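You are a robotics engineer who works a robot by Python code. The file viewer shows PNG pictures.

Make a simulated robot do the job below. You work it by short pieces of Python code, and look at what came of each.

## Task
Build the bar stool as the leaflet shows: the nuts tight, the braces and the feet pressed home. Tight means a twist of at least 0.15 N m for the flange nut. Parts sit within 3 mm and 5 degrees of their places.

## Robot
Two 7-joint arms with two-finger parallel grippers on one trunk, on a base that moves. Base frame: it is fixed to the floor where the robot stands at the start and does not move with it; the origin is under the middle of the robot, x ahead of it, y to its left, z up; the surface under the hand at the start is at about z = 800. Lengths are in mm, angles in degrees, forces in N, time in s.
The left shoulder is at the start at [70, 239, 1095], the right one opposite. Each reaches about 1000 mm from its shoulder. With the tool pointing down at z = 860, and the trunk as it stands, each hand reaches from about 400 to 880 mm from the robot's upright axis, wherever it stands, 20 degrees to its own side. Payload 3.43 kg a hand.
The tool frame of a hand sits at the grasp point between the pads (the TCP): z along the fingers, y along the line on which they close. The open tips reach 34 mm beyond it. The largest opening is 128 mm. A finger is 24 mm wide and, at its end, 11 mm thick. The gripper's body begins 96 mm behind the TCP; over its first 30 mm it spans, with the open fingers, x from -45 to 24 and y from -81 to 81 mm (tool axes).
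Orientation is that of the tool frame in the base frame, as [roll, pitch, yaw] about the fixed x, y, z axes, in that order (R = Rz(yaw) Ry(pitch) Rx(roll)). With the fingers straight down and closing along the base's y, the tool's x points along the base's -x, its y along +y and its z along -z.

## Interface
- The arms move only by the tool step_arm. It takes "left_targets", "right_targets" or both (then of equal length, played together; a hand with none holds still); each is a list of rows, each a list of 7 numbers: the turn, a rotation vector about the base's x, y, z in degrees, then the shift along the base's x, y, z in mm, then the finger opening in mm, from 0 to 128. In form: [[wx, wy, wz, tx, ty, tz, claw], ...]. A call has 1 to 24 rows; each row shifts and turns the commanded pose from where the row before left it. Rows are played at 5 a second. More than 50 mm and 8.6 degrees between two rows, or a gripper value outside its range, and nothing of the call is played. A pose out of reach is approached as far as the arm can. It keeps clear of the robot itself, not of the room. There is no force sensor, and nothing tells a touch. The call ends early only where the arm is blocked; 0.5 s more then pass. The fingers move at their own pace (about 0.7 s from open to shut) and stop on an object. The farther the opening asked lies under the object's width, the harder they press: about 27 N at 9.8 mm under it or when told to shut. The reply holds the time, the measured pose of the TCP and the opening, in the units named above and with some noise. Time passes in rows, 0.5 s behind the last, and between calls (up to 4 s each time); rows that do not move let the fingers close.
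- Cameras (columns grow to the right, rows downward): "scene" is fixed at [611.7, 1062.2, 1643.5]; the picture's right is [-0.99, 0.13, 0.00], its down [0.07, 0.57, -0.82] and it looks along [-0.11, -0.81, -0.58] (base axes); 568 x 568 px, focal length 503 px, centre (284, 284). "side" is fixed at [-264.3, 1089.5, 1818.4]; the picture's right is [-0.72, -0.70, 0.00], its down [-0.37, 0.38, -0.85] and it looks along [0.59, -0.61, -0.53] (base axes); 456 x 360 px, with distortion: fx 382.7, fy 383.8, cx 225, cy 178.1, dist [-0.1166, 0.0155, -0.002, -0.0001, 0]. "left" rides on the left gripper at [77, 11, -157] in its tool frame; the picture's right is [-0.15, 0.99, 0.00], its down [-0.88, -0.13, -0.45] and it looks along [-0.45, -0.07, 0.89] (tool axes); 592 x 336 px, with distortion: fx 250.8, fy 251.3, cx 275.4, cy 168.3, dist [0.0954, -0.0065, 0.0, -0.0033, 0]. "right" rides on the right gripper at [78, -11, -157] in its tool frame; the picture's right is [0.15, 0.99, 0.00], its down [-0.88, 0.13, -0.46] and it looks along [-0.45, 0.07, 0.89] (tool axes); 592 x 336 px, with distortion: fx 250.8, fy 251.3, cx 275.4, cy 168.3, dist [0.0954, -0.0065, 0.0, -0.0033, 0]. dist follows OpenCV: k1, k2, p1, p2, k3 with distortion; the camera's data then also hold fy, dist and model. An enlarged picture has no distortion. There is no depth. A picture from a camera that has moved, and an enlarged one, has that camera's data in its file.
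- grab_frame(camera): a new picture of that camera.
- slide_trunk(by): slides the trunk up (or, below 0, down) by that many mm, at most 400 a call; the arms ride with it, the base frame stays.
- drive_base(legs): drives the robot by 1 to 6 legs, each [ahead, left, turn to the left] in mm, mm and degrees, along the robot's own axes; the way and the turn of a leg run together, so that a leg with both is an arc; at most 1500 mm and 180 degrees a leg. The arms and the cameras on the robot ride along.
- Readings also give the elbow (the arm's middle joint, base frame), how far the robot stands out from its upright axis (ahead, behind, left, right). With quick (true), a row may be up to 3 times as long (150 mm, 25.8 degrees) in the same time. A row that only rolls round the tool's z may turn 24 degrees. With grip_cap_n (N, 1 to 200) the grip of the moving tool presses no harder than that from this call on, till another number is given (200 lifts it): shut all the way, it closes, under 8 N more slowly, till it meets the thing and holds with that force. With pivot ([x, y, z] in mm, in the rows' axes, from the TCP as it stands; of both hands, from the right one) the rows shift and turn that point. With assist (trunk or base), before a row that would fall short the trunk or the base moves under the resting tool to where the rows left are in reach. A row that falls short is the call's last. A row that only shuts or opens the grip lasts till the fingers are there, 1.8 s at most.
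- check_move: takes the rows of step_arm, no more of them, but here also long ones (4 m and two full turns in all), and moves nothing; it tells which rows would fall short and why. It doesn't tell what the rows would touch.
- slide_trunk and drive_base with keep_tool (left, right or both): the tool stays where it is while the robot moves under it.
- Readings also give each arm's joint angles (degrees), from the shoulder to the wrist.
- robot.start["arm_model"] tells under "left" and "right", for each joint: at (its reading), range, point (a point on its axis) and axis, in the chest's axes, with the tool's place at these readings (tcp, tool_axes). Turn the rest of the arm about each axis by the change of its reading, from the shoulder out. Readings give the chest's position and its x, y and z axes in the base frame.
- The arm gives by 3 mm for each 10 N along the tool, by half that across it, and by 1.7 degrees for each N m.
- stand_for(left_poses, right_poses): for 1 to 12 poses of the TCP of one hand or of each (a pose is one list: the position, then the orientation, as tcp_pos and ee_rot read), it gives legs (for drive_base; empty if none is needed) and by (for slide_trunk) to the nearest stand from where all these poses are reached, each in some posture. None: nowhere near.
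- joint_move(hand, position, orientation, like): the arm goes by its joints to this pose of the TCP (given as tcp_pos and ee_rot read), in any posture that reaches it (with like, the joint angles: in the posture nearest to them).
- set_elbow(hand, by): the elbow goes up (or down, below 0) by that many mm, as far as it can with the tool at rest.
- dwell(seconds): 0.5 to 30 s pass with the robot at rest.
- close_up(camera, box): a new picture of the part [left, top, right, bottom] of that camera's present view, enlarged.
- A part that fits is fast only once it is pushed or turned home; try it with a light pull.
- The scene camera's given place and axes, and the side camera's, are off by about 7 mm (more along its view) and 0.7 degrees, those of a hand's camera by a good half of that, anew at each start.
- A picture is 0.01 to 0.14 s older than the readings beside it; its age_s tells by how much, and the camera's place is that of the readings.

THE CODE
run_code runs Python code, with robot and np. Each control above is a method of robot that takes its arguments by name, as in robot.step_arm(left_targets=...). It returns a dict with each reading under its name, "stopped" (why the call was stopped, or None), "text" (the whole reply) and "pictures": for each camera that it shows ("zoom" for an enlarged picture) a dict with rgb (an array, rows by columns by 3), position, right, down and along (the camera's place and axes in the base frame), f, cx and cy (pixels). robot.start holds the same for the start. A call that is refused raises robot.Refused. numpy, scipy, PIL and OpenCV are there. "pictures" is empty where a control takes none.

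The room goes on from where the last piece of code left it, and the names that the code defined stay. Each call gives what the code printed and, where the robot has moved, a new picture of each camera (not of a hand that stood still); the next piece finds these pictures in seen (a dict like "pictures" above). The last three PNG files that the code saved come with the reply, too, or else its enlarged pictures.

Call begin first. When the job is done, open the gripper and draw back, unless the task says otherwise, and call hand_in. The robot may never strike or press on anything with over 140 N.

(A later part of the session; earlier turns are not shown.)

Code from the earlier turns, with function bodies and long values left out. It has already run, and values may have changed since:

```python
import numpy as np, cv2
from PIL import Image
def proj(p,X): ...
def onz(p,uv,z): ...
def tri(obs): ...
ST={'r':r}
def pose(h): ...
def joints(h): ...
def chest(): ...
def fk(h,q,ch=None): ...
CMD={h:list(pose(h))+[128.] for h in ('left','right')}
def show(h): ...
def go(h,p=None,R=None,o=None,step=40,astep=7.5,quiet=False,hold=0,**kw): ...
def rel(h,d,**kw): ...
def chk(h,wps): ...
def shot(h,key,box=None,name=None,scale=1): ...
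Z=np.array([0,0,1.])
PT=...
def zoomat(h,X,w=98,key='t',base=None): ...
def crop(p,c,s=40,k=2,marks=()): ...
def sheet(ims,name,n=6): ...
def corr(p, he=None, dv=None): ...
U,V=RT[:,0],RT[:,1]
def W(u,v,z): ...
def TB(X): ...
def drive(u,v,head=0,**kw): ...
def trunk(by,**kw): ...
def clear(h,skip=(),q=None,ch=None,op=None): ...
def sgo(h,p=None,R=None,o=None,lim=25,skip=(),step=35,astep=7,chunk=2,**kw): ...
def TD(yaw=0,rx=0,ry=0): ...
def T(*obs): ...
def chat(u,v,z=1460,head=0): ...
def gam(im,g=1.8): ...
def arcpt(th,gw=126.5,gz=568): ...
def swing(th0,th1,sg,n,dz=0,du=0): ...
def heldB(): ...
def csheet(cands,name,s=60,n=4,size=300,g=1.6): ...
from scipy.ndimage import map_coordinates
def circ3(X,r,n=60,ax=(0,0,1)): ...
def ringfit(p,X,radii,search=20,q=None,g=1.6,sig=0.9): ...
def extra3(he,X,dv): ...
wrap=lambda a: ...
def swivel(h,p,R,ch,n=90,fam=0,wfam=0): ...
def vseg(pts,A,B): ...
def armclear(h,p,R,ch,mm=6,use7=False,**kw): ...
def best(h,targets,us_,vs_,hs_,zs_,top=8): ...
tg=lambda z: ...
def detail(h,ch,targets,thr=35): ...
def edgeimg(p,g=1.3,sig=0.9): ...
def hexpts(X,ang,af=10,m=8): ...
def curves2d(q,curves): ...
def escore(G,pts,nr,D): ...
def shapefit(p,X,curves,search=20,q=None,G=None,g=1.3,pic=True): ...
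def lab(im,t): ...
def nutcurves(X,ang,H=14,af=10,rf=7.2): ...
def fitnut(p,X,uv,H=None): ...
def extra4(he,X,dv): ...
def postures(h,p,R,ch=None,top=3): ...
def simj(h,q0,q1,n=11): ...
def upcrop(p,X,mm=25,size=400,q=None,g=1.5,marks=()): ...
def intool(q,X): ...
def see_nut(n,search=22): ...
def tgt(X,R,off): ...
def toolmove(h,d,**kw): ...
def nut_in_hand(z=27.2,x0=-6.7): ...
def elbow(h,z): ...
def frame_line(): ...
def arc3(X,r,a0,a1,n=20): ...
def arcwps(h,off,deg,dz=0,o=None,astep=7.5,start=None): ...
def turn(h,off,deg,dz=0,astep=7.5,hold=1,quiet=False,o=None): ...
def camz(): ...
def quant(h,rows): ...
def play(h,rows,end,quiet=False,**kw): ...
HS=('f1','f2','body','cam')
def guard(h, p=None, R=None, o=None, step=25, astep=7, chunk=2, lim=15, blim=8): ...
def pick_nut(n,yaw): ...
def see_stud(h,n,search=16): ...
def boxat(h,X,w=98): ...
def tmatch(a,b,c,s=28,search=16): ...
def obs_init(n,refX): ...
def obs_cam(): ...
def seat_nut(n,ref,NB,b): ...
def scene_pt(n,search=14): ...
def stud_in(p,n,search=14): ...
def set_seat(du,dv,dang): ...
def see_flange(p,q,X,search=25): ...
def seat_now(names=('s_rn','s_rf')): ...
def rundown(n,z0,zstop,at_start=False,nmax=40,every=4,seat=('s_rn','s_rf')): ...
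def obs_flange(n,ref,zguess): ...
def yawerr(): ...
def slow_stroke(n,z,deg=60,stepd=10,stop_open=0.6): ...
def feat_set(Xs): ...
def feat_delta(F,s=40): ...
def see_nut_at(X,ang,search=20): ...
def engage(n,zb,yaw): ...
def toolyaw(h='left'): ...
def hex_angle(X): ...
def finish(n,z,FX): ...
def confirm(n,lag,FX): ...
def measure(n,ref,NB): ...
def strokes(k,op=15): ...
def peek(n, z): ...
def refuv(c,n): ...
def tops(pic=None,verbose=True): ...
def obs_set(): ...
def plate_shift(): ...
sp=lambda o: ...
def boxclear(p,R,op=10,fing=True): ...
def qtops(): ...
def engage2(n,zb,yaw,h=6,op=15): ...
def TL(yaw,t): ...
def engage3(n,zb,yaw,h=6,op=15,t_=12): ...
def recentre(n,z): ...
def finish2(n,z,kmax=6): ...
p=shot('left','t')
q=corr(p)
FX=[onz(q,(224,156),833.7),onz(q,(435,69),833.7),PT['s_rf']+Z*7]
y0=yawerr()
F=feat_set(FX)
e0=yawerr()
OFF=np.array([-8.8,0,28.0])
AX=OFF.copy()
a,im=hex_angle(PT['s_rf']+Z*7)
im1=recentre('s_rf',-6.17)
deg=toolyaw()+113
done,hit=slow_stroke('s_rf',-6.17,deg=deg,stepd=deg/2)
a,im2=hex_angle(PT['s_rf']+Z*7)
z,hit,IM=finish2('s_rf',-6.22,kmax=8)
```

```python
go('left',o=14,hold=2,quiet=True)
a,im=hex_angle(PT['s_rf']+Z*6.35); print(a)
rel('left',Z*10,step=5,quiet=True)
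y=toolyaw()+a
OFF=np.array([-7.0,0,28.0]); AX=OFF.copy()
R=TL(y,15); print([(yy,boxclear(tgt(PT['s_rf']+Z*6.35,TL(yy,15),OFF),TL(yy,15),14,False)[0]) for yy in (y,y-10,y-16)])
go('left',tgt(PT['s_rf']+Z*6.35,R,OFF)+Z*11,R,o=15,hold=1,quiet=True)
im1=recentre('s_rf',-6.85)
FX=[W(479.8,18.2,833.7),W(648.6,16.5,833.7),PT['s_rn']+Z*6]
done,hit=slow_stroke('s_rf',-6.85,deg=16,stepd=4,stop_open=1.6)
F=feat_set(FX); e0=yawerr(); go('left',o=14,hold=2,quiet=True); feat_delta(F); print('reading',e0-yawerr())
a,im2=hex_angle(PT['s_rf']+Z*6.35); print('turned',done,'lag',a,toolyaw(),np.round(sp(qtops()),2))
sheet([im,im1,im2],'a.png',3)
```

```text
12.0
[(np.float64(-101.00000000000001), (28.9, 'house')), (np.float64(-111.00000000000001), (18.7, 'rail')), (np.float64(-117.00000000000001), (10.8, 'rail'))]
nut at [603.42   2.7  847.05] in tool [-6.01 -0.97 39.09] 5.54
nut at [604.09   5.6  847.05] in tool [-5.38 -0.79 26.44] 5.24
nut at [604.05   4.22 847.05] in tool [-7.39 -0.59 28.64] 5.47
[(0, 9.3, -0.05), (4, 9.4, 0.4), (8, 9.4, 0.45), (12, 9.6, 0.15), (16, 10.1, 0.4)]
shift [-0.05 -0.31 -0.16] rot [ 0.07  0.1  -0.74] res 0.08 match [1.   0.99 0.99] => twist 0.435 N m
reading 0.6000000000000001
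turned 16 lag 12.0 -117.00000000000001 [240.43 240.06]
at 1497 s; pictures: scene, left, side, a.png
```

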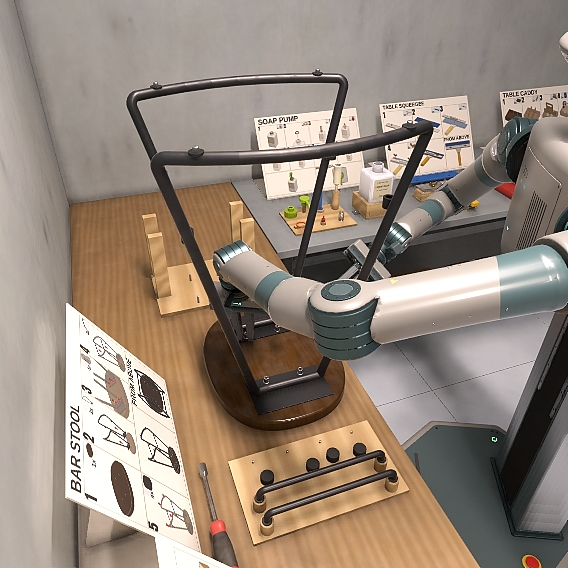

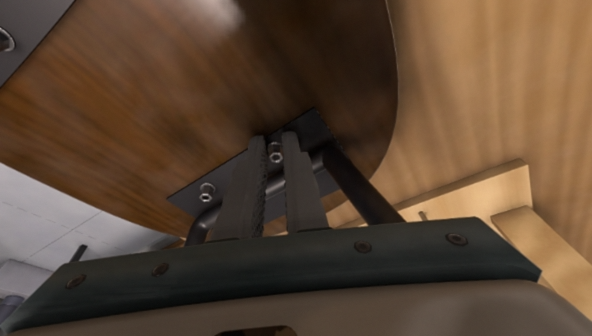

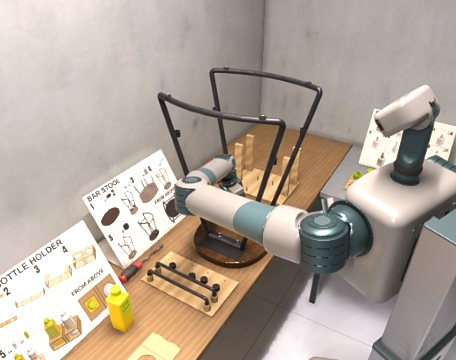

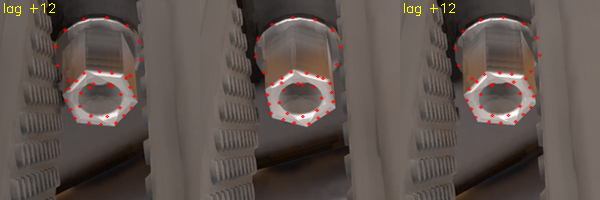

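```python
rel('left',Z*20+V*4,step=8,quiet=True)
guard('left',W(575,55,930),TD(-80))
for y in (-50,-60,-90,-120): print(y,min(boxclear(W(567,v,985),TD(y),14)[0] for v in range(100,400,10)))
guard('left',W(565,120,985),TD(-55))
```

```text
at [574.74  54.42 930.3 ] err [-0.26 -0.58  0.3 ] hand (12.9, 'rail') arm (67, 'wrist', 'B') q [  91.   17. -104.   84.   92.  -76.   12.] elb [ 551.  383. 1248.]
-50 (41.5, 'rail')
-60 (36.9, 'rail')
-90 (38.0, 'rail')
-120 (36.9, 'rail')
at [565.87 119.19 983.8 ] err [ 0.87 -0.81 -1.2 ] hand (63.9, 'cam') arm (73, 'fore', 'A') q [  96.   26. -103.   97.   94.  -79.   40.] elb [ 559.  452. 1284.]
at 1503 s; pictures: scene, left, side
```

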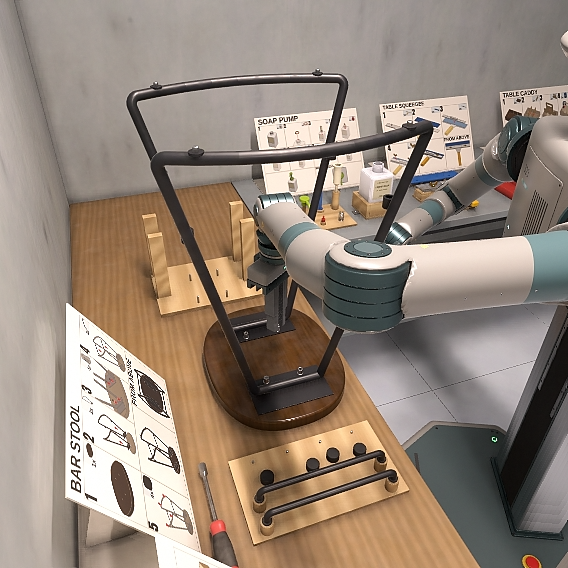

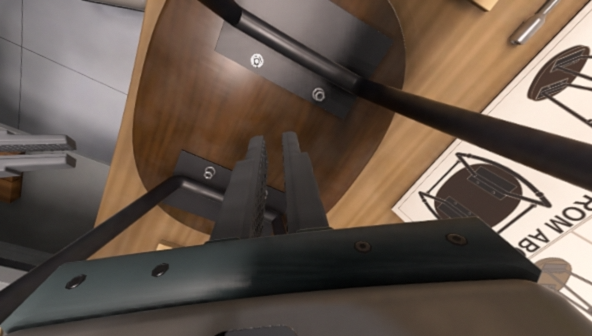

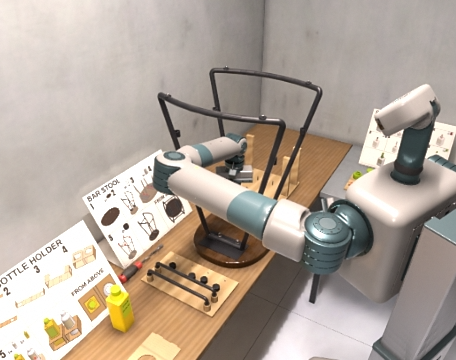

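```python
guard('left',W(570,380,985),TD(-55))
p=shot('scene','t',[60,295,205,440]); a=Image.fromarray(p['rgb']).rotate(-90+0,expand=True)
p=shot('scene','t',[60,400,228,568]); b=Image.fromarray(p['rgb']).rotate(-90+0,expand=True)
im=Image.new('RGB',(1136,568)); im.paste(a,(568,0)); im.paste(b,(0,0)); im.save('a.png')
p=shot('scene','t',[240,410,410,560],'b.png',1.5)
```

```text
at [570.21 380.22 984.6 ] err [ 0.21  0.22 -0.4 ] hand (39.6, 'rail') arm (81, 'wrist', 'A') q [ 101.   61. -108.  120.   90.  -80.   28.] elb [ 494.  705. 1283.]
at 1508 s; pictures: scene, left, side, a.png, b.png
```

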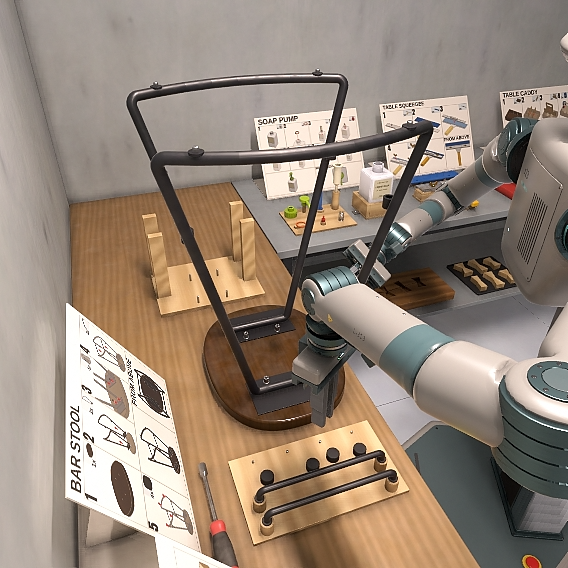

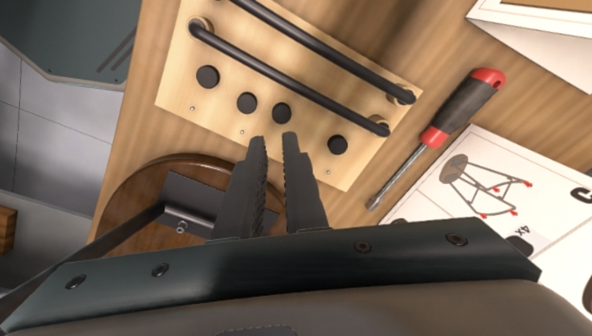

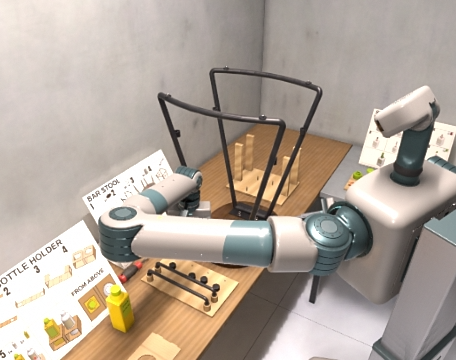

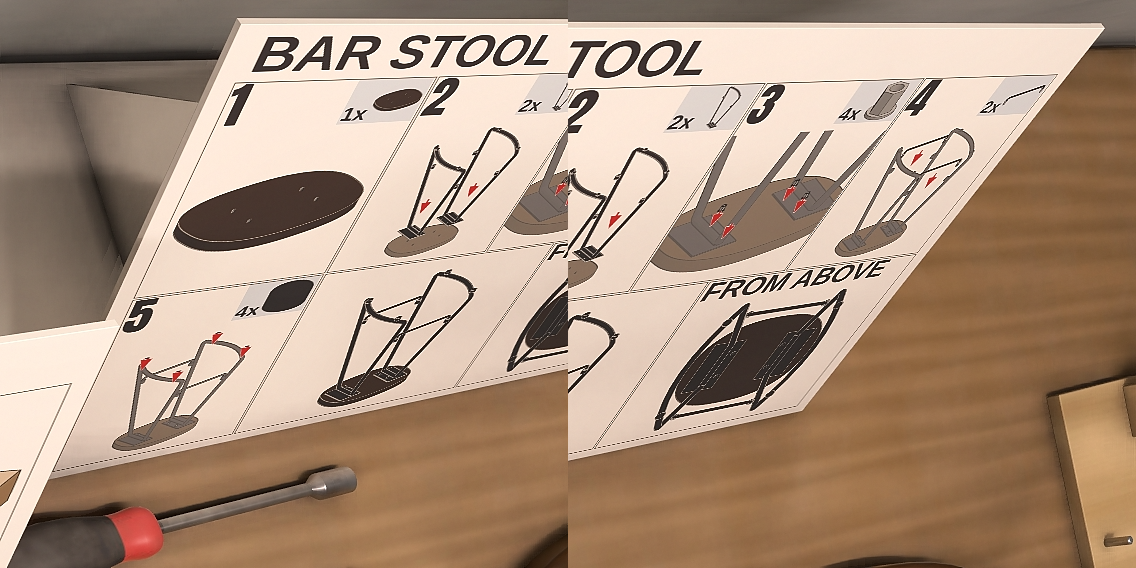

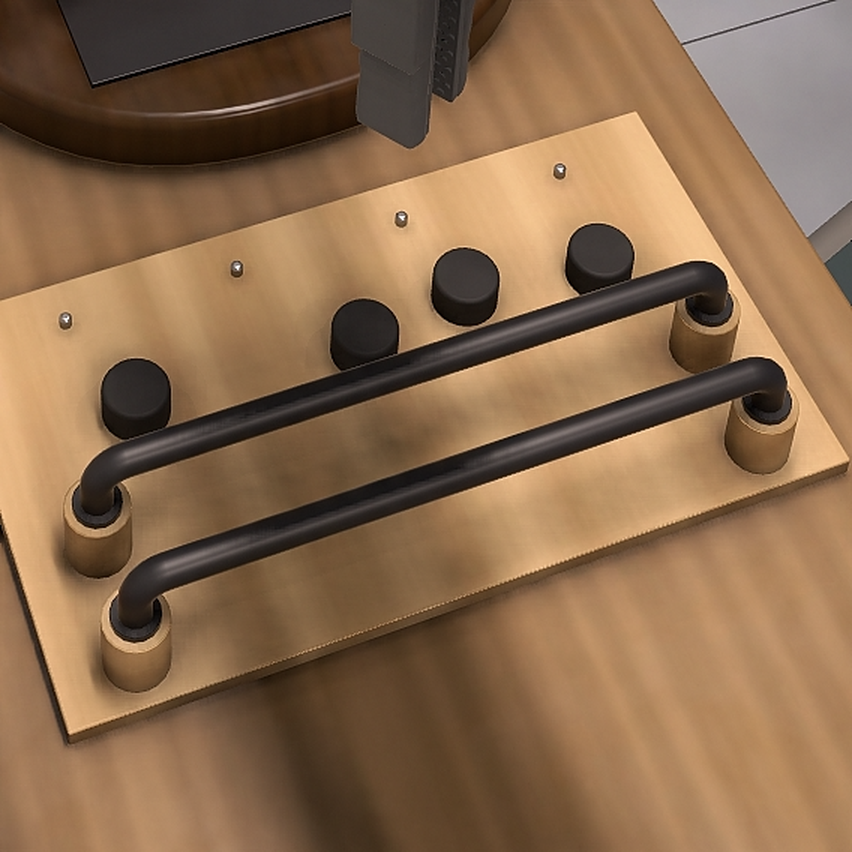

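```python
print(ST['r']['text'][:1500])
def post(h,p,R,ch,lab_=''):
    out=[]
    for wf in(0,1):
        s=swivel(h,p,R,ch,120,0,wf)
        if s is None: print(lab_,'  out of reach'); return
        Q,M,E,S0,Wc=s; m=M.min(1); i=np.argmax(m)
        print(lab_,'wf',wf,'m',round(m[i]),np.round(Q[i]),'elb',np.round(TB(E[i])),clear(h,HS,q=Q[i],ch=ch)[:1])
for b in [(0,80,0),(-100,80,0),(0,160,0)]:
    print('BASE',b)
    ch=chat(b[0],b[1],1455,b[2])
    for nm,p in (('far',W(743,83,1340)),('near',W(384,82,1340))):
        for y in (-90,90): post('left',p,TD(y),ch,'%s %d'%(nm,y))
    ch=chat(b[0],b[1],1250,b[2])
    for y in (0,180): post('left',W(580,420,870),TD(y),ch,'tray %d'%y)
```

```text
clock: 1508.3
left_tcp_pos: [471.8, 497.1, 984.6]
left_ee_rot: [179.9, 0.0, 137.7]
left_opening: 13.9
left_joint angles: [100.7, 61.0, -108.5, 119.8, 89.8, -79.5, 28.0]
left_elbow: [327.3, 799.1, 1283.8]
right_tcp_pos: [349.4, 53.2, 886.8]
right_ee_rot: [116.8, -45.6, 104.6]
right_opening: 9.3
right_joint angles: [6.0, 50.6, -43.3, 130.3, -164.3, 23.9, -16.3]
right_elbow: [-91.4, -293.1, 962.9]
left joints allow a turn about the tool's z of: [200.0, -140.0]
trunk travel left (down, up): [-731.0, 209.0]
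robot x, y, heading: [-99.5, 275.2, -12.4]
stands out: [563.0, 299.0, 678.0, 639.0]
chest position: [-94.1, 277.1, 1248.7]
chest axes: [[0.9772, -0.2124, -0.0026], [0.2124, 0.9772, -0.0004], [0.0026, -0.0002, 1.0]]
BASE (0, 80, 0)
far -90 wf 0 m 25 [ 107.    2. -106.   50.  -67.   89.  135.] elb [ 485.  302. 1569.] [(67, 'upper', 'A')]
far -90 wf 1 m 25 [ 107.    2. -106.   50.  113.  -89.  -45.] elb [ 485.  302. 1569.] [(67, 'upper', 'A')]
far 90 wf 0 m 25 [ 107.    2. -106.   50.  -67.   89.  -45.] elb [ 485.  302. 1569.] [(67, 'upper', 'A')]
far 90 wf 1 m 25 [ 107.    2. -106.   50.  113.  -89.  135.] elb [ 485.  302. 1569.] [(67, 'upper', 'A')]
near -90 wf 0 m 16 [  97.   15.  -75.  126.  -75.   99. -156.] elb [ 489.  398. 1515.] [(71, 'fore', 'A')]
near -90 wf 1 m 18 [ 99.  15. -78. 126. 106. -96.  23.] elb [ 486.  402. 1530.] [(80, 'fore', 'A')]
near 90 wf 0 m 18 [ 99.  15. -78. 126. -74.  96.  23.] elb [ 486.  402. 1530.] [(80, 'fore', 'A')]
near 90 wf 1 m 16 [  97.   15.  -75.  126.  105.  -99. -156.] elb [ 489.  398. 1515.] [(71, 'fore', 'A')]
tray 0 wf 0 m 42 [  85.   53. -105.  102.  -97.   72. -130.] elb [ 351.  644. 1215.] [(163, 'wrist', 'bottle')]
tray 0 wf 1 m 42 [  85.   53. -105.  102.   83.  -72.   50.] elb [ 351.  644. 1215.] [(163, 'wrist', 'bottle')]
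tray 180 wf 0 m 42 [  85.   53. -105.  102.  -97.   72.   50.] elb [ 351.  644. 1215.] [(162, 'wrist', 'bottle')]
tray 180 wf 1 m 42 [  85.   53. -105.  102.   83.  -72. -130.] elb [ 351.  644. 1215.] [(163, 'wrist', 'bottle')]
BASE (-100, 80, 0)
far -90   out of reach
far 90   out of reach
near -90 wf 0 m 13 [ 140.    5. -132.  111.  -42.   51.  159.] elb [ 263.  332. 1770.] [(125, 'wrist', 'B')]
near -90 wf 1 m 33 [114.  17. -99. 111. 111. -80.   0.] elb [ 355.  416. 1621.] [(125, 'wrist', 'B')]
near 90 wf 0 m 33 [114.  17. -99. 111. -69.  80.   0.] elb [ 355.  416. 1621.] [(125, 'wrist', 'B')]
near 90 wf 1 m 13 [ 140.    5. -132.  111.  138.  -51.  159.] elb [ 263.  332. 1770.] [(125, 'wrist', 'B')]
tray 0 wf 0 m 29 [  86.   43. -107.   79.  -89.   70. -143.] elb [ 307.  585. 1219.] [(163, 'wrist', 'bottle')]
tray 0 wf 1 m 42 [  84.   43. -103.   79.   89.  -73.   37.] elb [ 304.  588. 1208.] [(163, 'wrist', 'bottle')]
tray 180 wf 0 m 42 [  84.   43. -103.   79.  -91.   73.   37.] elb [ 304.  588. 1208.] [(162, 'wrist', 'bottle')]
tray 180 wf 1 m 29 [  86.   43. -107.   79.   91.  -70. -143.] elb [ 307.  585. 1219.] [(163, 'wrist', 'bottle')]
BASE (0, 160, 0)
far -90 wf 0 m 13 [100. -10. -91.  33. -82.  97. 134.] elb [ 480.  291. 1530.] [(45, 'upper', 'A')]
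far -90 wf 1 m 13 [100. -10. -91.  33.  98. -97. -46.] elb [ 480.  291. 1530.] [(45, 'upper', 'A')]
far 90 wf 0 m 13 [100. -10. -91.  33. -82.  97. -46.] elb [ 480.  291. 1530.] [(45, 'upper', 'A')]
far 90 wf 1 m 13 [100. -10. -91.  33.  98. -97. 134.] elb [ 480.  291. 1530.] [(45, 'upper', 'A')]
near -90 wf 0 m 17 [  98.    4.  -77.  117.  -77.   98. -155.] elb [ 496.  396. 1519.] [(74, 'fore', 'A')]
near -90 wf 1 m 27 [107.   5. -86. 117. 107. -88.  22.] elb [ 482.  406. 1580.] [(106, 'fore', 'A')]
near 90 wf 0 m 27 [107.   5. -86. 117. -73.  88.  22.] elb [ 482.  406. 1580.] [(106, 'fore', 'A')]
near 90 wf 1 m 17 [  98.    4.  -77.  117.  103.  -98. -155.] elb [ 496.  396. 1519.] [(74, 'fore', 'A')]
tray 0 wf 0 m 40 [  84.   46. -104.  104.  -99.   73. -120.] elb [ 391.  682. 1207.] [(162, 'wrist', 'bottle')]
tray 0 wf 1 m 40 [  84.   46. -104.  104.   81.  -73.   60.] elb [ 391.  682. 1207.] [(163, 'wrist', 'bottle')]
tray 180 wf 0 m 40 [  84.   46. -104.  104.  -99.   73.   60.] elb [ 391.  682. 1207.] [(162, 'wrist', 'bottle')]
tray 180 wf 1 m 40 [  84.   46. -104.  104.   81.  -73. -120.] elb [ 391.  682. 1207.] [(162, 'wrist', 'bottle')]
at 1508 s; pictures: none, as the robot has not moved
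```

```python
guard('left',W(565,440,1000),TD(-30))
sgo('right',W(280,-90,970),lim=0)
sgo('right',W(190,-170,1060),lim=10)
print(TB(CMD['right'][1][:,2]),TB(CMD['right'][1][:,0]))
print('elbow',TB(fk('right',joints('right'))[2][3]))
```

```text
at [564.98 440.27 999.  ] err [-0.02  0.27 -1.  ] hand (126.0, 'rail') arm (151, 'fore2', 'A') q [ 102.   70. -107.  122.   90.  -83.   47.] elb [ 454.  759. 1278.]
right pos [294.5 -25.7 968.9] err [ 1.52  0.03 -1.1 ] roterr [ 0.09  0.1  -0.06] open 9.3 q [ -11.8   64.9  -18.2  140.4 -142.1   20.   -27.2] elb [-168.8 -343.8 1058.2] chestz 1252.1
   table [281.49 -90.31 968.9 ] min clear (101, 'f1', 'B') now [(132, 'f1', 'B'), (142, 'f2', 'B')]
right pos [ 225.4 -122.4 1060.9] err [2.46 1.28 0.9 ] roterr [0.2  0.06 0.07] open 9.3 q [-59.   64.8  44.6 142.1 -73.3  23.3 -81.1] elb [-287.1 -334.  1147.5] chestz 1250.1
   table [ 192.68 -169.3  1060.9 ] min clear (166, 'f1', 'B') now [(219, 'f1', 'B'), (225, 'f2', 'B')]
[ 0.88  0.35 -0.32] [-0.02  0.7   0.71]
elbow [-355.94 -262.85 1146.06]
at 1517 s; pictures: scene, right, left, side
```

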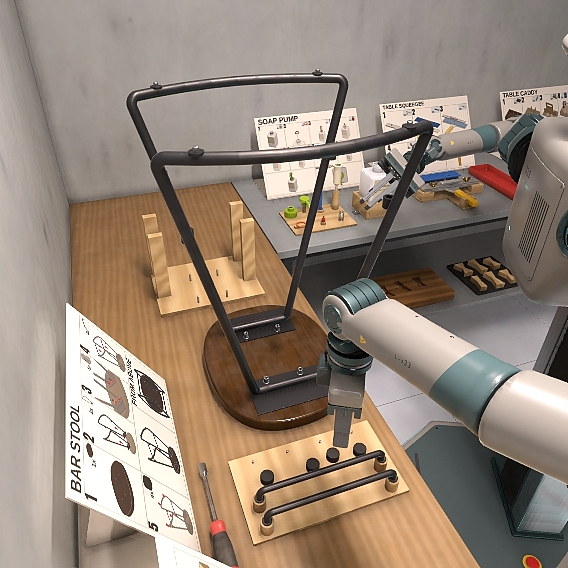

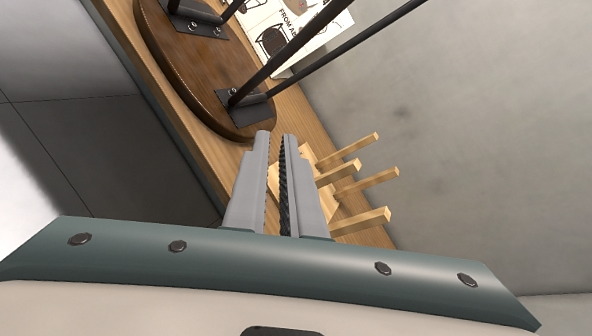

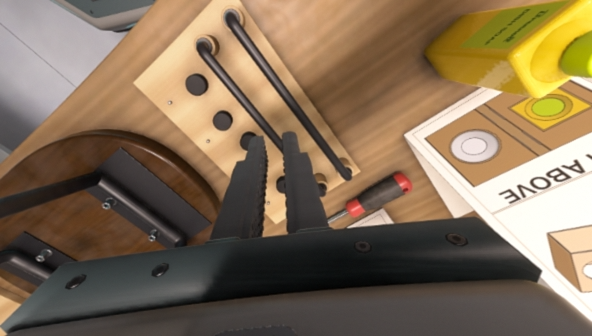

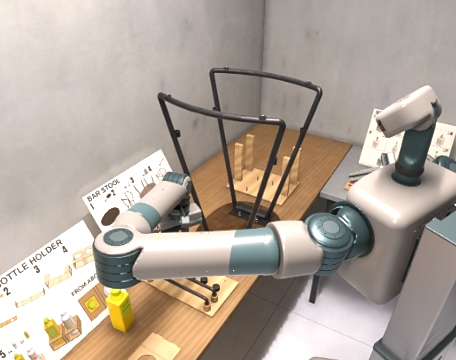

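```python
trunk(200)
print(clear('left'),clear('right'))
drive(0,80,0,keep_tool='left')
show('left'); show('right'); print(TB(pose('left')[0]),TB(pose('right')[0]),clear('left'),clear('right'))
```

```text
stopped None [-94.9, 274.9, 1449.6] [-931.0, 9.0]
[(76, 'body', 'A'), (94, 'wrist', 'A')] [(168, 'f1', 'B'), (173, 'f2', 'B')]
stopped None base [ 3.03 80.12  0.  ] 0.1999999999999993
left pos [ 454.6  553.6 1200.1] err [0. 0. 0.] roterr [0. 0. 0.] open 13.9 q [  99.8   58.3 -105.9  108.3   92.6  -81.3   18.7] elb [ 164.4  723.1 1487.2] chestz 1452.9
right pos [ 445.3 -144.7 1259.7] err [0. 0. 0.] roterr [0. 0. 0.] open 9.3 q [-58.6  64.2  44.1 142.  -73.2  23.7 -81.7] elb [  68.8 -554.4 1346.2] chestz 1452.9
[ 565.95  439.13 1200.1 ] [ 402.18 -239.76 1259.7 ] [(74, 'body', 'A'), (93, 'wrist', 'A')] [(137, 'f2', 'B'), (147, 'f1', 'B')]
at 1528 s; pictures: scene, right, left, side
```

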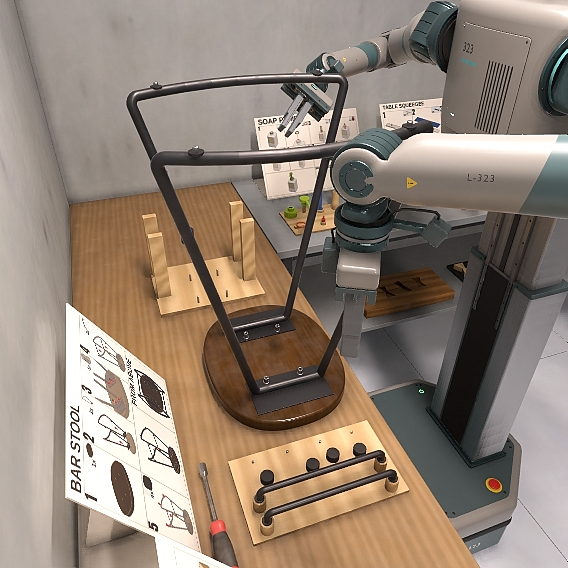

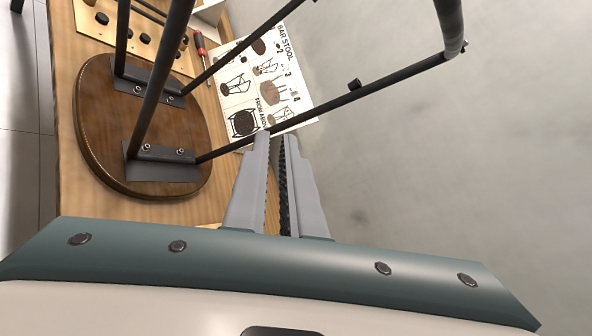

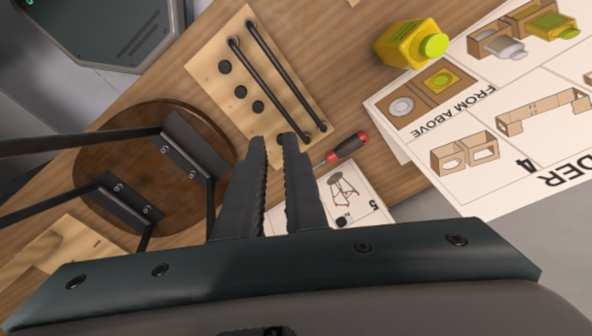

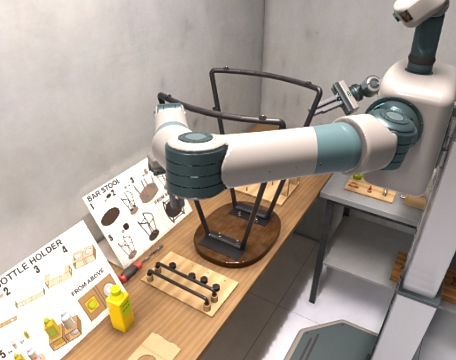

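```python
guard('left',W(580,463,960),TD(0),o=36)
ims=[]
for cam,n in(('left','h2n'),('scene','h2n'),('scene','h2f'),('side','h2n')):
    p=zoomat(cam,PT[n]+Z*12,98 if cam!='side' else 76,cam+n); q=corr(p)
    im=gam(p['rgb']).copy()
    for z_ in (833.7,840,850,860,870):
        c=proj(q,PT[n]*[1,1,0]+Z*z_)[0]; cv2.circle(im,(int(round(c[0])),int(round(c[1]))),2,(255,0,0),-1)
    c=proj(q,PT[n]+Z*12)[0]; ims.append(cv2.resize(crop(dict(rgb=im),c,150 if cam!='side' else 70,1),(500,500)))
sheet(ims,'a.png',2)
```

```text
at [580.03 464.54 958.8 ] err [ 0.03  1.54 -1.2 ] hand (85.8, 'house2') arm (99, 'fore2', 'A') q [  77.   52. -111.   92.   80.  -59.   44.] elb [ 349.  639. 1374.]
at 1534 s; pictures: scene, left, side, a.png
```

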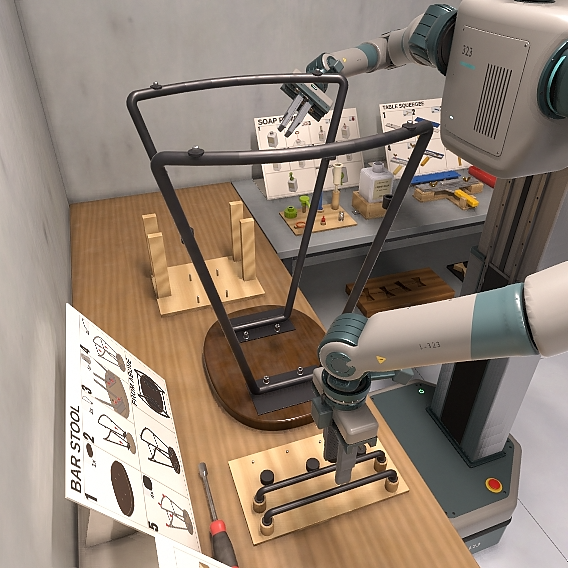

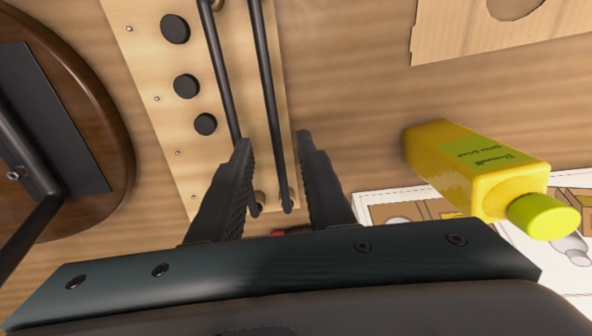

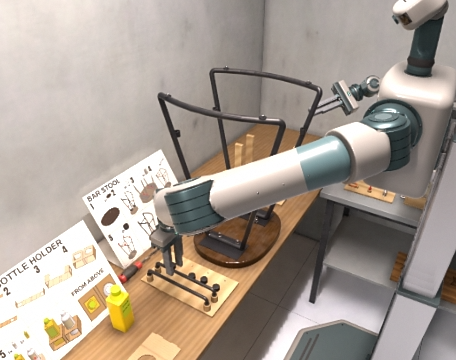

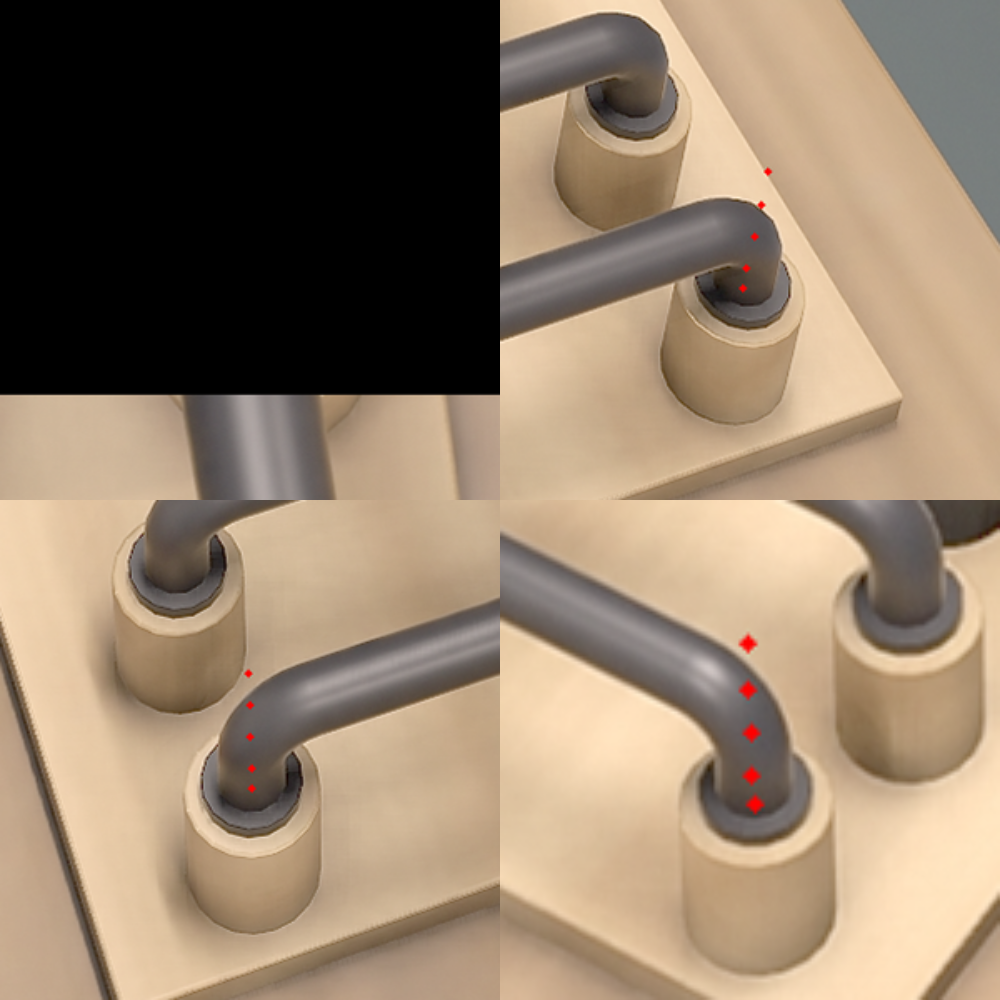

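```python
def bar_edges(p,q,A,B,r,ts,search=4.):
    # lateral offset (mm, across the bar as seen) and radius of a dark bar between A and B
    g=cv2.GaussianBlur(gam(p['rgb']).astype(np.float32),(0,0),1.0); a=(B-A)/np.linalg.norm(B-A); out=[]
    for t in ts:
        X=A+(B-A)*t; d=X-q['position']; n=np.cross(a,d); n/=np.linalg.norm(n)
        s=np.arange(-r-search,r+search,0.05); uv=proj(q,X+s[:,None]*n)
        if uv[:,0].min()<1 or uv[:,1].min()<1 or uv[:,0].max()>g.shape[1]-2 or uv[:,1].max()>g.shape[0]-2: continue
        pr=np.stack([map_coordinates(g[:,:,c],[uv[:,1],uv[:,0]],order=1) for c in range(3)],1); gr=np.linalg.norm(np.gradient(pr,axis=0),axis=1)
        e1=s[np.argmax(gr*(s<-r+search))]; e2=s[np.argmax(gr*(s>r-search))]
        out.append((t,(e1+e2)/2,(e2-e1)/2,X+n*(e1+e2)/2))
    return out
A_=W(460,463.1,857.5); B_=W(700.7,462.5,857.5); M_=(A_+B_)/2
go('left',M_+Z*(15+30),TD(-0.1),o=28,step=20,hold=1)
def look_bar(A_,B_):
    res=[]
    for t in (0.25,0.36):
        p=zoomat('left',A_+(B_-A_)*t,98,'t'); q=corr(p)
        for e in bar_edges(p,q,A_,B_,6.8,[t-0.03,t,t+0.03]): res.append(np.r_[intool(q,e[3]),e[2]])
    print(np.round(res,2)); return np.array(res)
r=look_bar(A_,B_)
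```

```text
left pos [463.2 580.1 901.4] err [-0.2   0.23 -1.1 ] roterr [ 0.05  0.22 -0.3 ] open 28.1 q [  72.7   48.7 -112.8   85.8   78.9  -54.1   42.6] elb [ 209.7  683.4 1339. ] chestz 1444.0
[[66.43 -0.96 44.92  5.85]
 [59.21 -0.96 44.89  5.83]
 [51.98 -0.91 44.86  5.8 ]
 [39.95 -0.87 44.81  5.8 ]
 [32.73 -0.76 44.79  5.83]
 [25.51 -0.76 44.76  5.85]]
at 1535 s; pictures: scene, left, side, 2742_zoom.png, 2744_zoom.png
```

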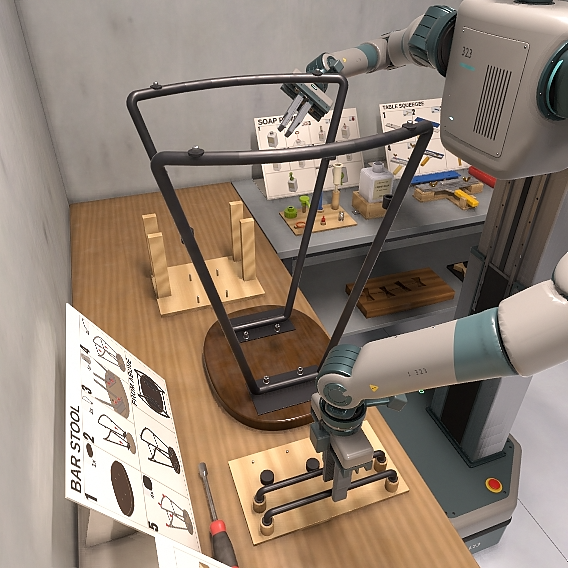

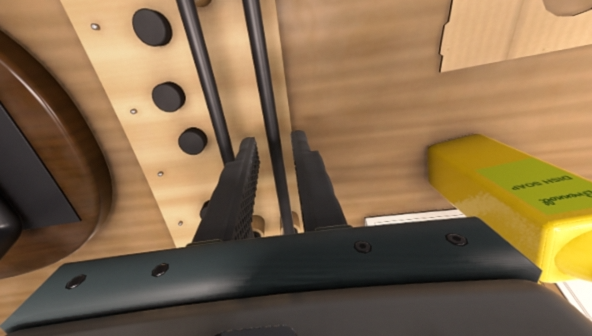

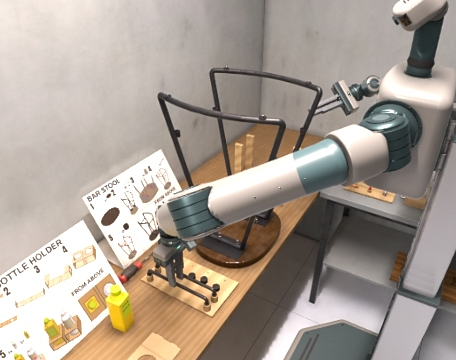

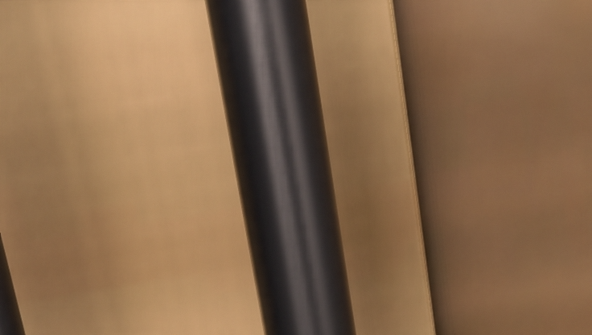

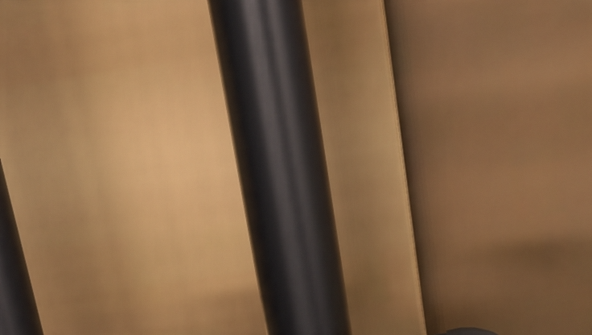

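```python
toolmove('left',np.array([0,-0.6,0]),quiet=True)
rel('left',-Z*29.5,step=10,hold=1,quiet=True)
r=look_bar(A_,B_)
dy=np.polyval(np.polyfit(r[:,0],r[:,1],1),0)
if abs(dy)>0.5: toolmove('left',np.array([0,dy*0.8,0]),hold=1,quiet=True)
go('left',o=0,hold=3); GP=pose('left'); GC=[CMD['left'][0].copy(),CMD['left'][1].copy()]
rel('left',Z*6,step=1.5,hold=1)
shot('scene','t',[240,410,410,560],'a.png',1)
rel('left',Z*34,step=4,hold=1)
shot('scene','t',[240,410,410,560],'b.png',1.5)
```

```text
[[67.47  0.22 15.42  5.8 ]
 [60.25  0.25 15.4   5.8 ]
 [53.03  0.31 15.37  5.78]
 [41.    0.36 15.34  5.78]
 [33.78  0.37 15.31  5.8 ]
 [26.56  0.4  15.29  5.8 ]]
left pos [462.3 580.8 871.8] err [-1.14  1.1  -1.2 ] roterr [ 0.17  0.14 -0.3 ] open 11.2 q [  69.5   46.7 -112.3   81.7   78.6  -51.8   41.3] elb [ 220.4  677.4 1324. ] chestz 1444.0
left pos [464.1 580.1 876.4] err [ 0.66  0.4  -2.6 ] roterr [ 0.17  0.14 -0.3 ] open 11.2 q [  69.9   47.  -112.1   82.4   78.6  -52.3   41.5] elb [ 213.4  678.  1325.4] chestz 1444.0
left pos [463.8 580.  911.3] err [ 0.36  0.3  -1.7 ] roterr [ 0.17  0.14 -0.3 ] open 11.2 q [  72.7   49.1 -111.6   86.4   78.7  -55.2   42.6] elb [ 207.2  687.8 1348.4] chestz 1448.9
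at 1541 s; pictures: scene, left, side, a.png, b.png
```

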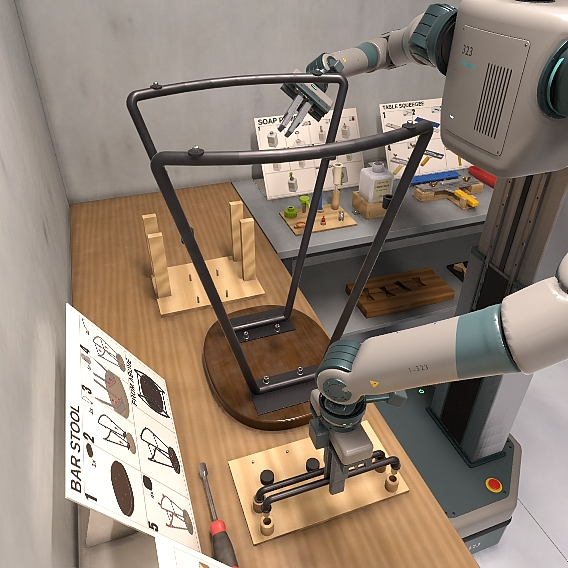

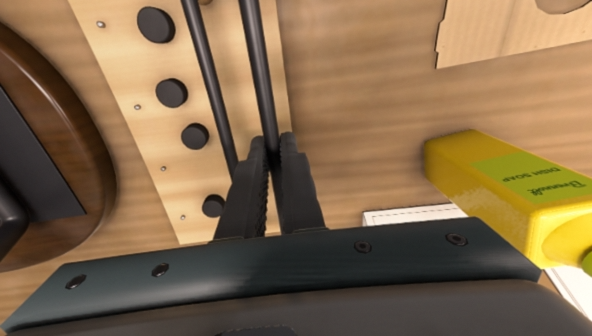

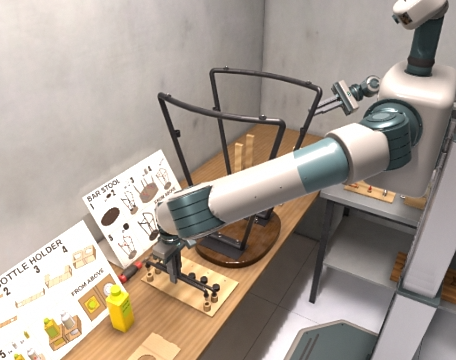

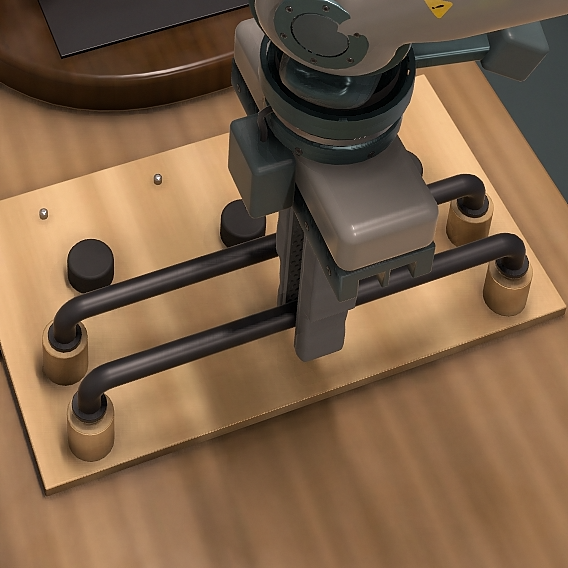

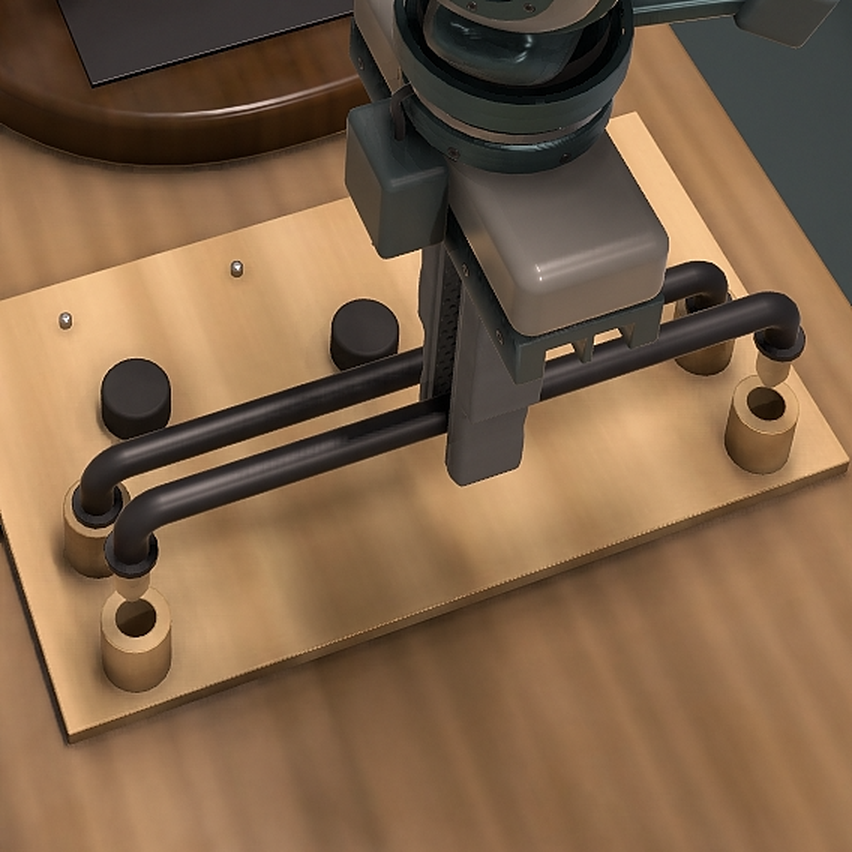

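```python
guard('left',W(580,463,1180),TD(-0.1),step=30)
go('left',hold=2,quiet=True)
def pinpts(dz): 
    p,R=pose('left'); return [p+R@np.array([sx*120.2,0,15+dz]) for sx in (1,-1)]
ims=[]
for cam in('scene','side'):
  for X in pinpts(35):
    p=zoomat(cam,X,94 if cam!='side' else 76,'t'); q=corr(p)
    im=gam(p['rgb'],1.2).copy()
    for z_ in (-15,-5,5,15,35):
        c=proj(q,X+Z*z_)[0]; cv2.circle(im,(int(round(c[0])),int(round(c[1]))),1,(255,0,0),-1)
    c=proj(q,X+Z*5)[0]; ims.append(cv2.resize(crop(dict(rgb=im),c,200 if cam!='side' else 90,1),(500,500)))
sheet(ims,'a.png',2)
```

```text
at [ 579.72  462.25 1178.1 ] err [-0.28 -0.75 -1.9 ] hand (119.1, 'house2') arm (115, 'fore2', 'A') q [  98.   59. -107.  104.   92.  -80.   44.] elb [ 319.  669. 1478.]
at 1547 s; pictures: scene, left, side, a.png
```

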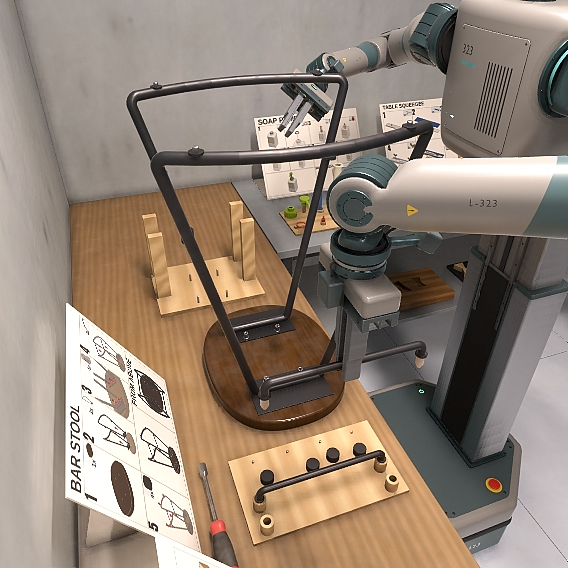

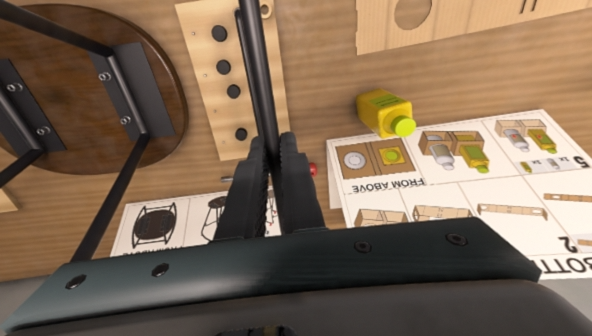

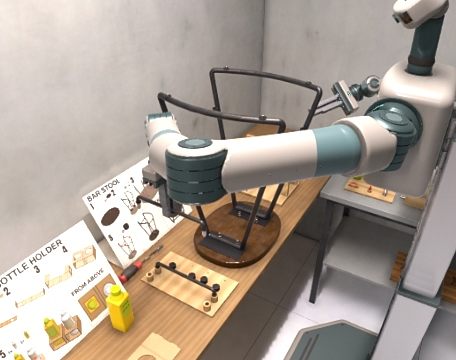

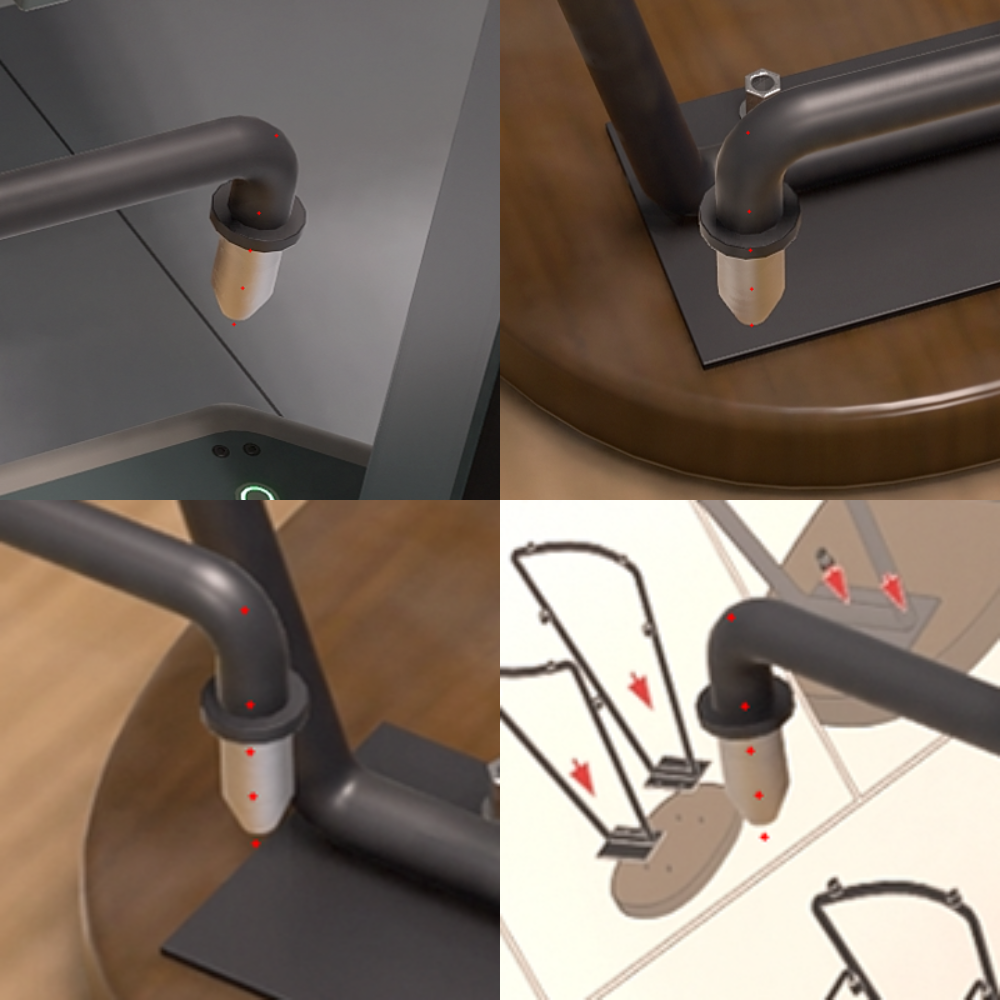

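```python
def pincurves(X,q,R=None,collar=True):
    # X: centre of the collar's underside; silhouettes of the pin and rim of the collar
    a=-Z if R is None else R[:,2]; d=X-q['position']; n=np.cross(a,d); n/=np.linalg.norm(n); f=np.cross(n,a); f*=-np.sign(f@d)
    C=[]
    for s in(1,-1):
        C.append(np.linspace(X+a*6+n*s*6.2,X+a*16,12)*0+np.linspace(X+a*6+n*s*6.2,X+a*16+n*s*6.2,12))
        C.append(np.linspace(X+a*17.5+n*s*6.0,X+a*23.5+n*s*3.2,8))
    th=np.radians(np.linspace(-85,85,20))[:,None]
    if collar:
        C.append(X+9*(np.cos(th)*f+np.sin(th)*n)); C.append(X-a*3+9*(np.cos(th)*f+np.sin(th)*n))
    th=np.radians(np.linspace(-70,70,6))[:,None]; C.append(X+a*24+3*(np.cos(th)*f+np.sin(th)*n))
    return C
ims=[]; PIN=[]
tp,tR=np.mean([ (robot.dwell(seconds=0.5)['left_tcp_pos']) for _ in range(4)],0),pose('left')[1]
for sx in(1,-1):
    X=tp+tR@np.array([sx*120.2,0,38]); obs=[]
    for cam in('scene','side'):
        p=zoomat(cam,X,94 if cam!='side' else 76,'t'); q=corr(p)
        c,s_,im=shapefit(p,X,pincurves(X,q),20,q); ims.append(cv2.resize(im,(400,400))); obs.append((q,c))
    Y,e=tri(obs); PIN.append(tR.T@(Y-tp)); print(TB(Y),e,PIN[-1])
print(np.linalg.norm(PIN[0]-PIN[1])); sheet(ims,'a.png',4)
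ch=chest()
for nm,p,y in(('up',W(580,463,1510),0),('over',W(600,270,1510),-60),('in',W(650,83,1500),-90),('far',W(743,83,1420),-90)): post('left',p,TD(y),ch,nm)
r=chk('left',[(W(580,463,1510),TD(0),None),(W(600,270,1510),TD(-60),None),(W(650,83,1500),TD(-90),None),(W(743,83,1420),TD(-90),None),(W(743,83,1298),TD(-90),None)])
```

```text
[ 459.47  462.54 1141.38] [0.37 0.37] [120.08  -0.58  37.12]
[ 700.14  461.59 1141.57] [0.55 0.55] [-120.59    0.14   36.52]
240.6723280864602
up wf 0 m 18 [ 144.   45. -129.   87.  -56.   96. -150.] elb [ 278.  608. 1693.] [(213, 'upper', 'A')]
up wf 1 m 18 [ 144.   45. -129.   87.  124.  -96.   30.] elb [ 278.  608. 1693.] [(213, 'upper', 'A')]
over wf 0 m 12 [ 145.   23. -135.   86.  -40.   82.  159.] elb [ 324.  466. 1766.] [(201, 'upper', 'A')]
over wf 1 m 25 [ 137.   28. -120.   86.  130.  -90.  -13.] elb [ 352.  499. 1723.] [(195, 'upper', 'A')]
in wf 0 m 26 [ 131.    4. -119.   64.  -43.   89.  138.] elb [ 410.  321. 1716.] [(152, 'upper', 'A')]
in wf 1 m 26 [ 131.    4. -119.   64.  137.  -89.  -42.] elb [ 410.  321. 1716.] [(152, 'upper', 'A')]
far wf 0 m 21 [ 114.   -2. -112.   41.  -57.   94.  129.] elb [ 467.  275. 1614.] [(90, 'upper', 'A')]
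far wf 1 m 21 [ 114.   -2. -112.   41.  123.  -94.  -51.] elb [ 467.  275. 1614.] [(90, 'upper', 'A')]
every row is in reach
at 1549 s; pictures: scene, side, a.png
```

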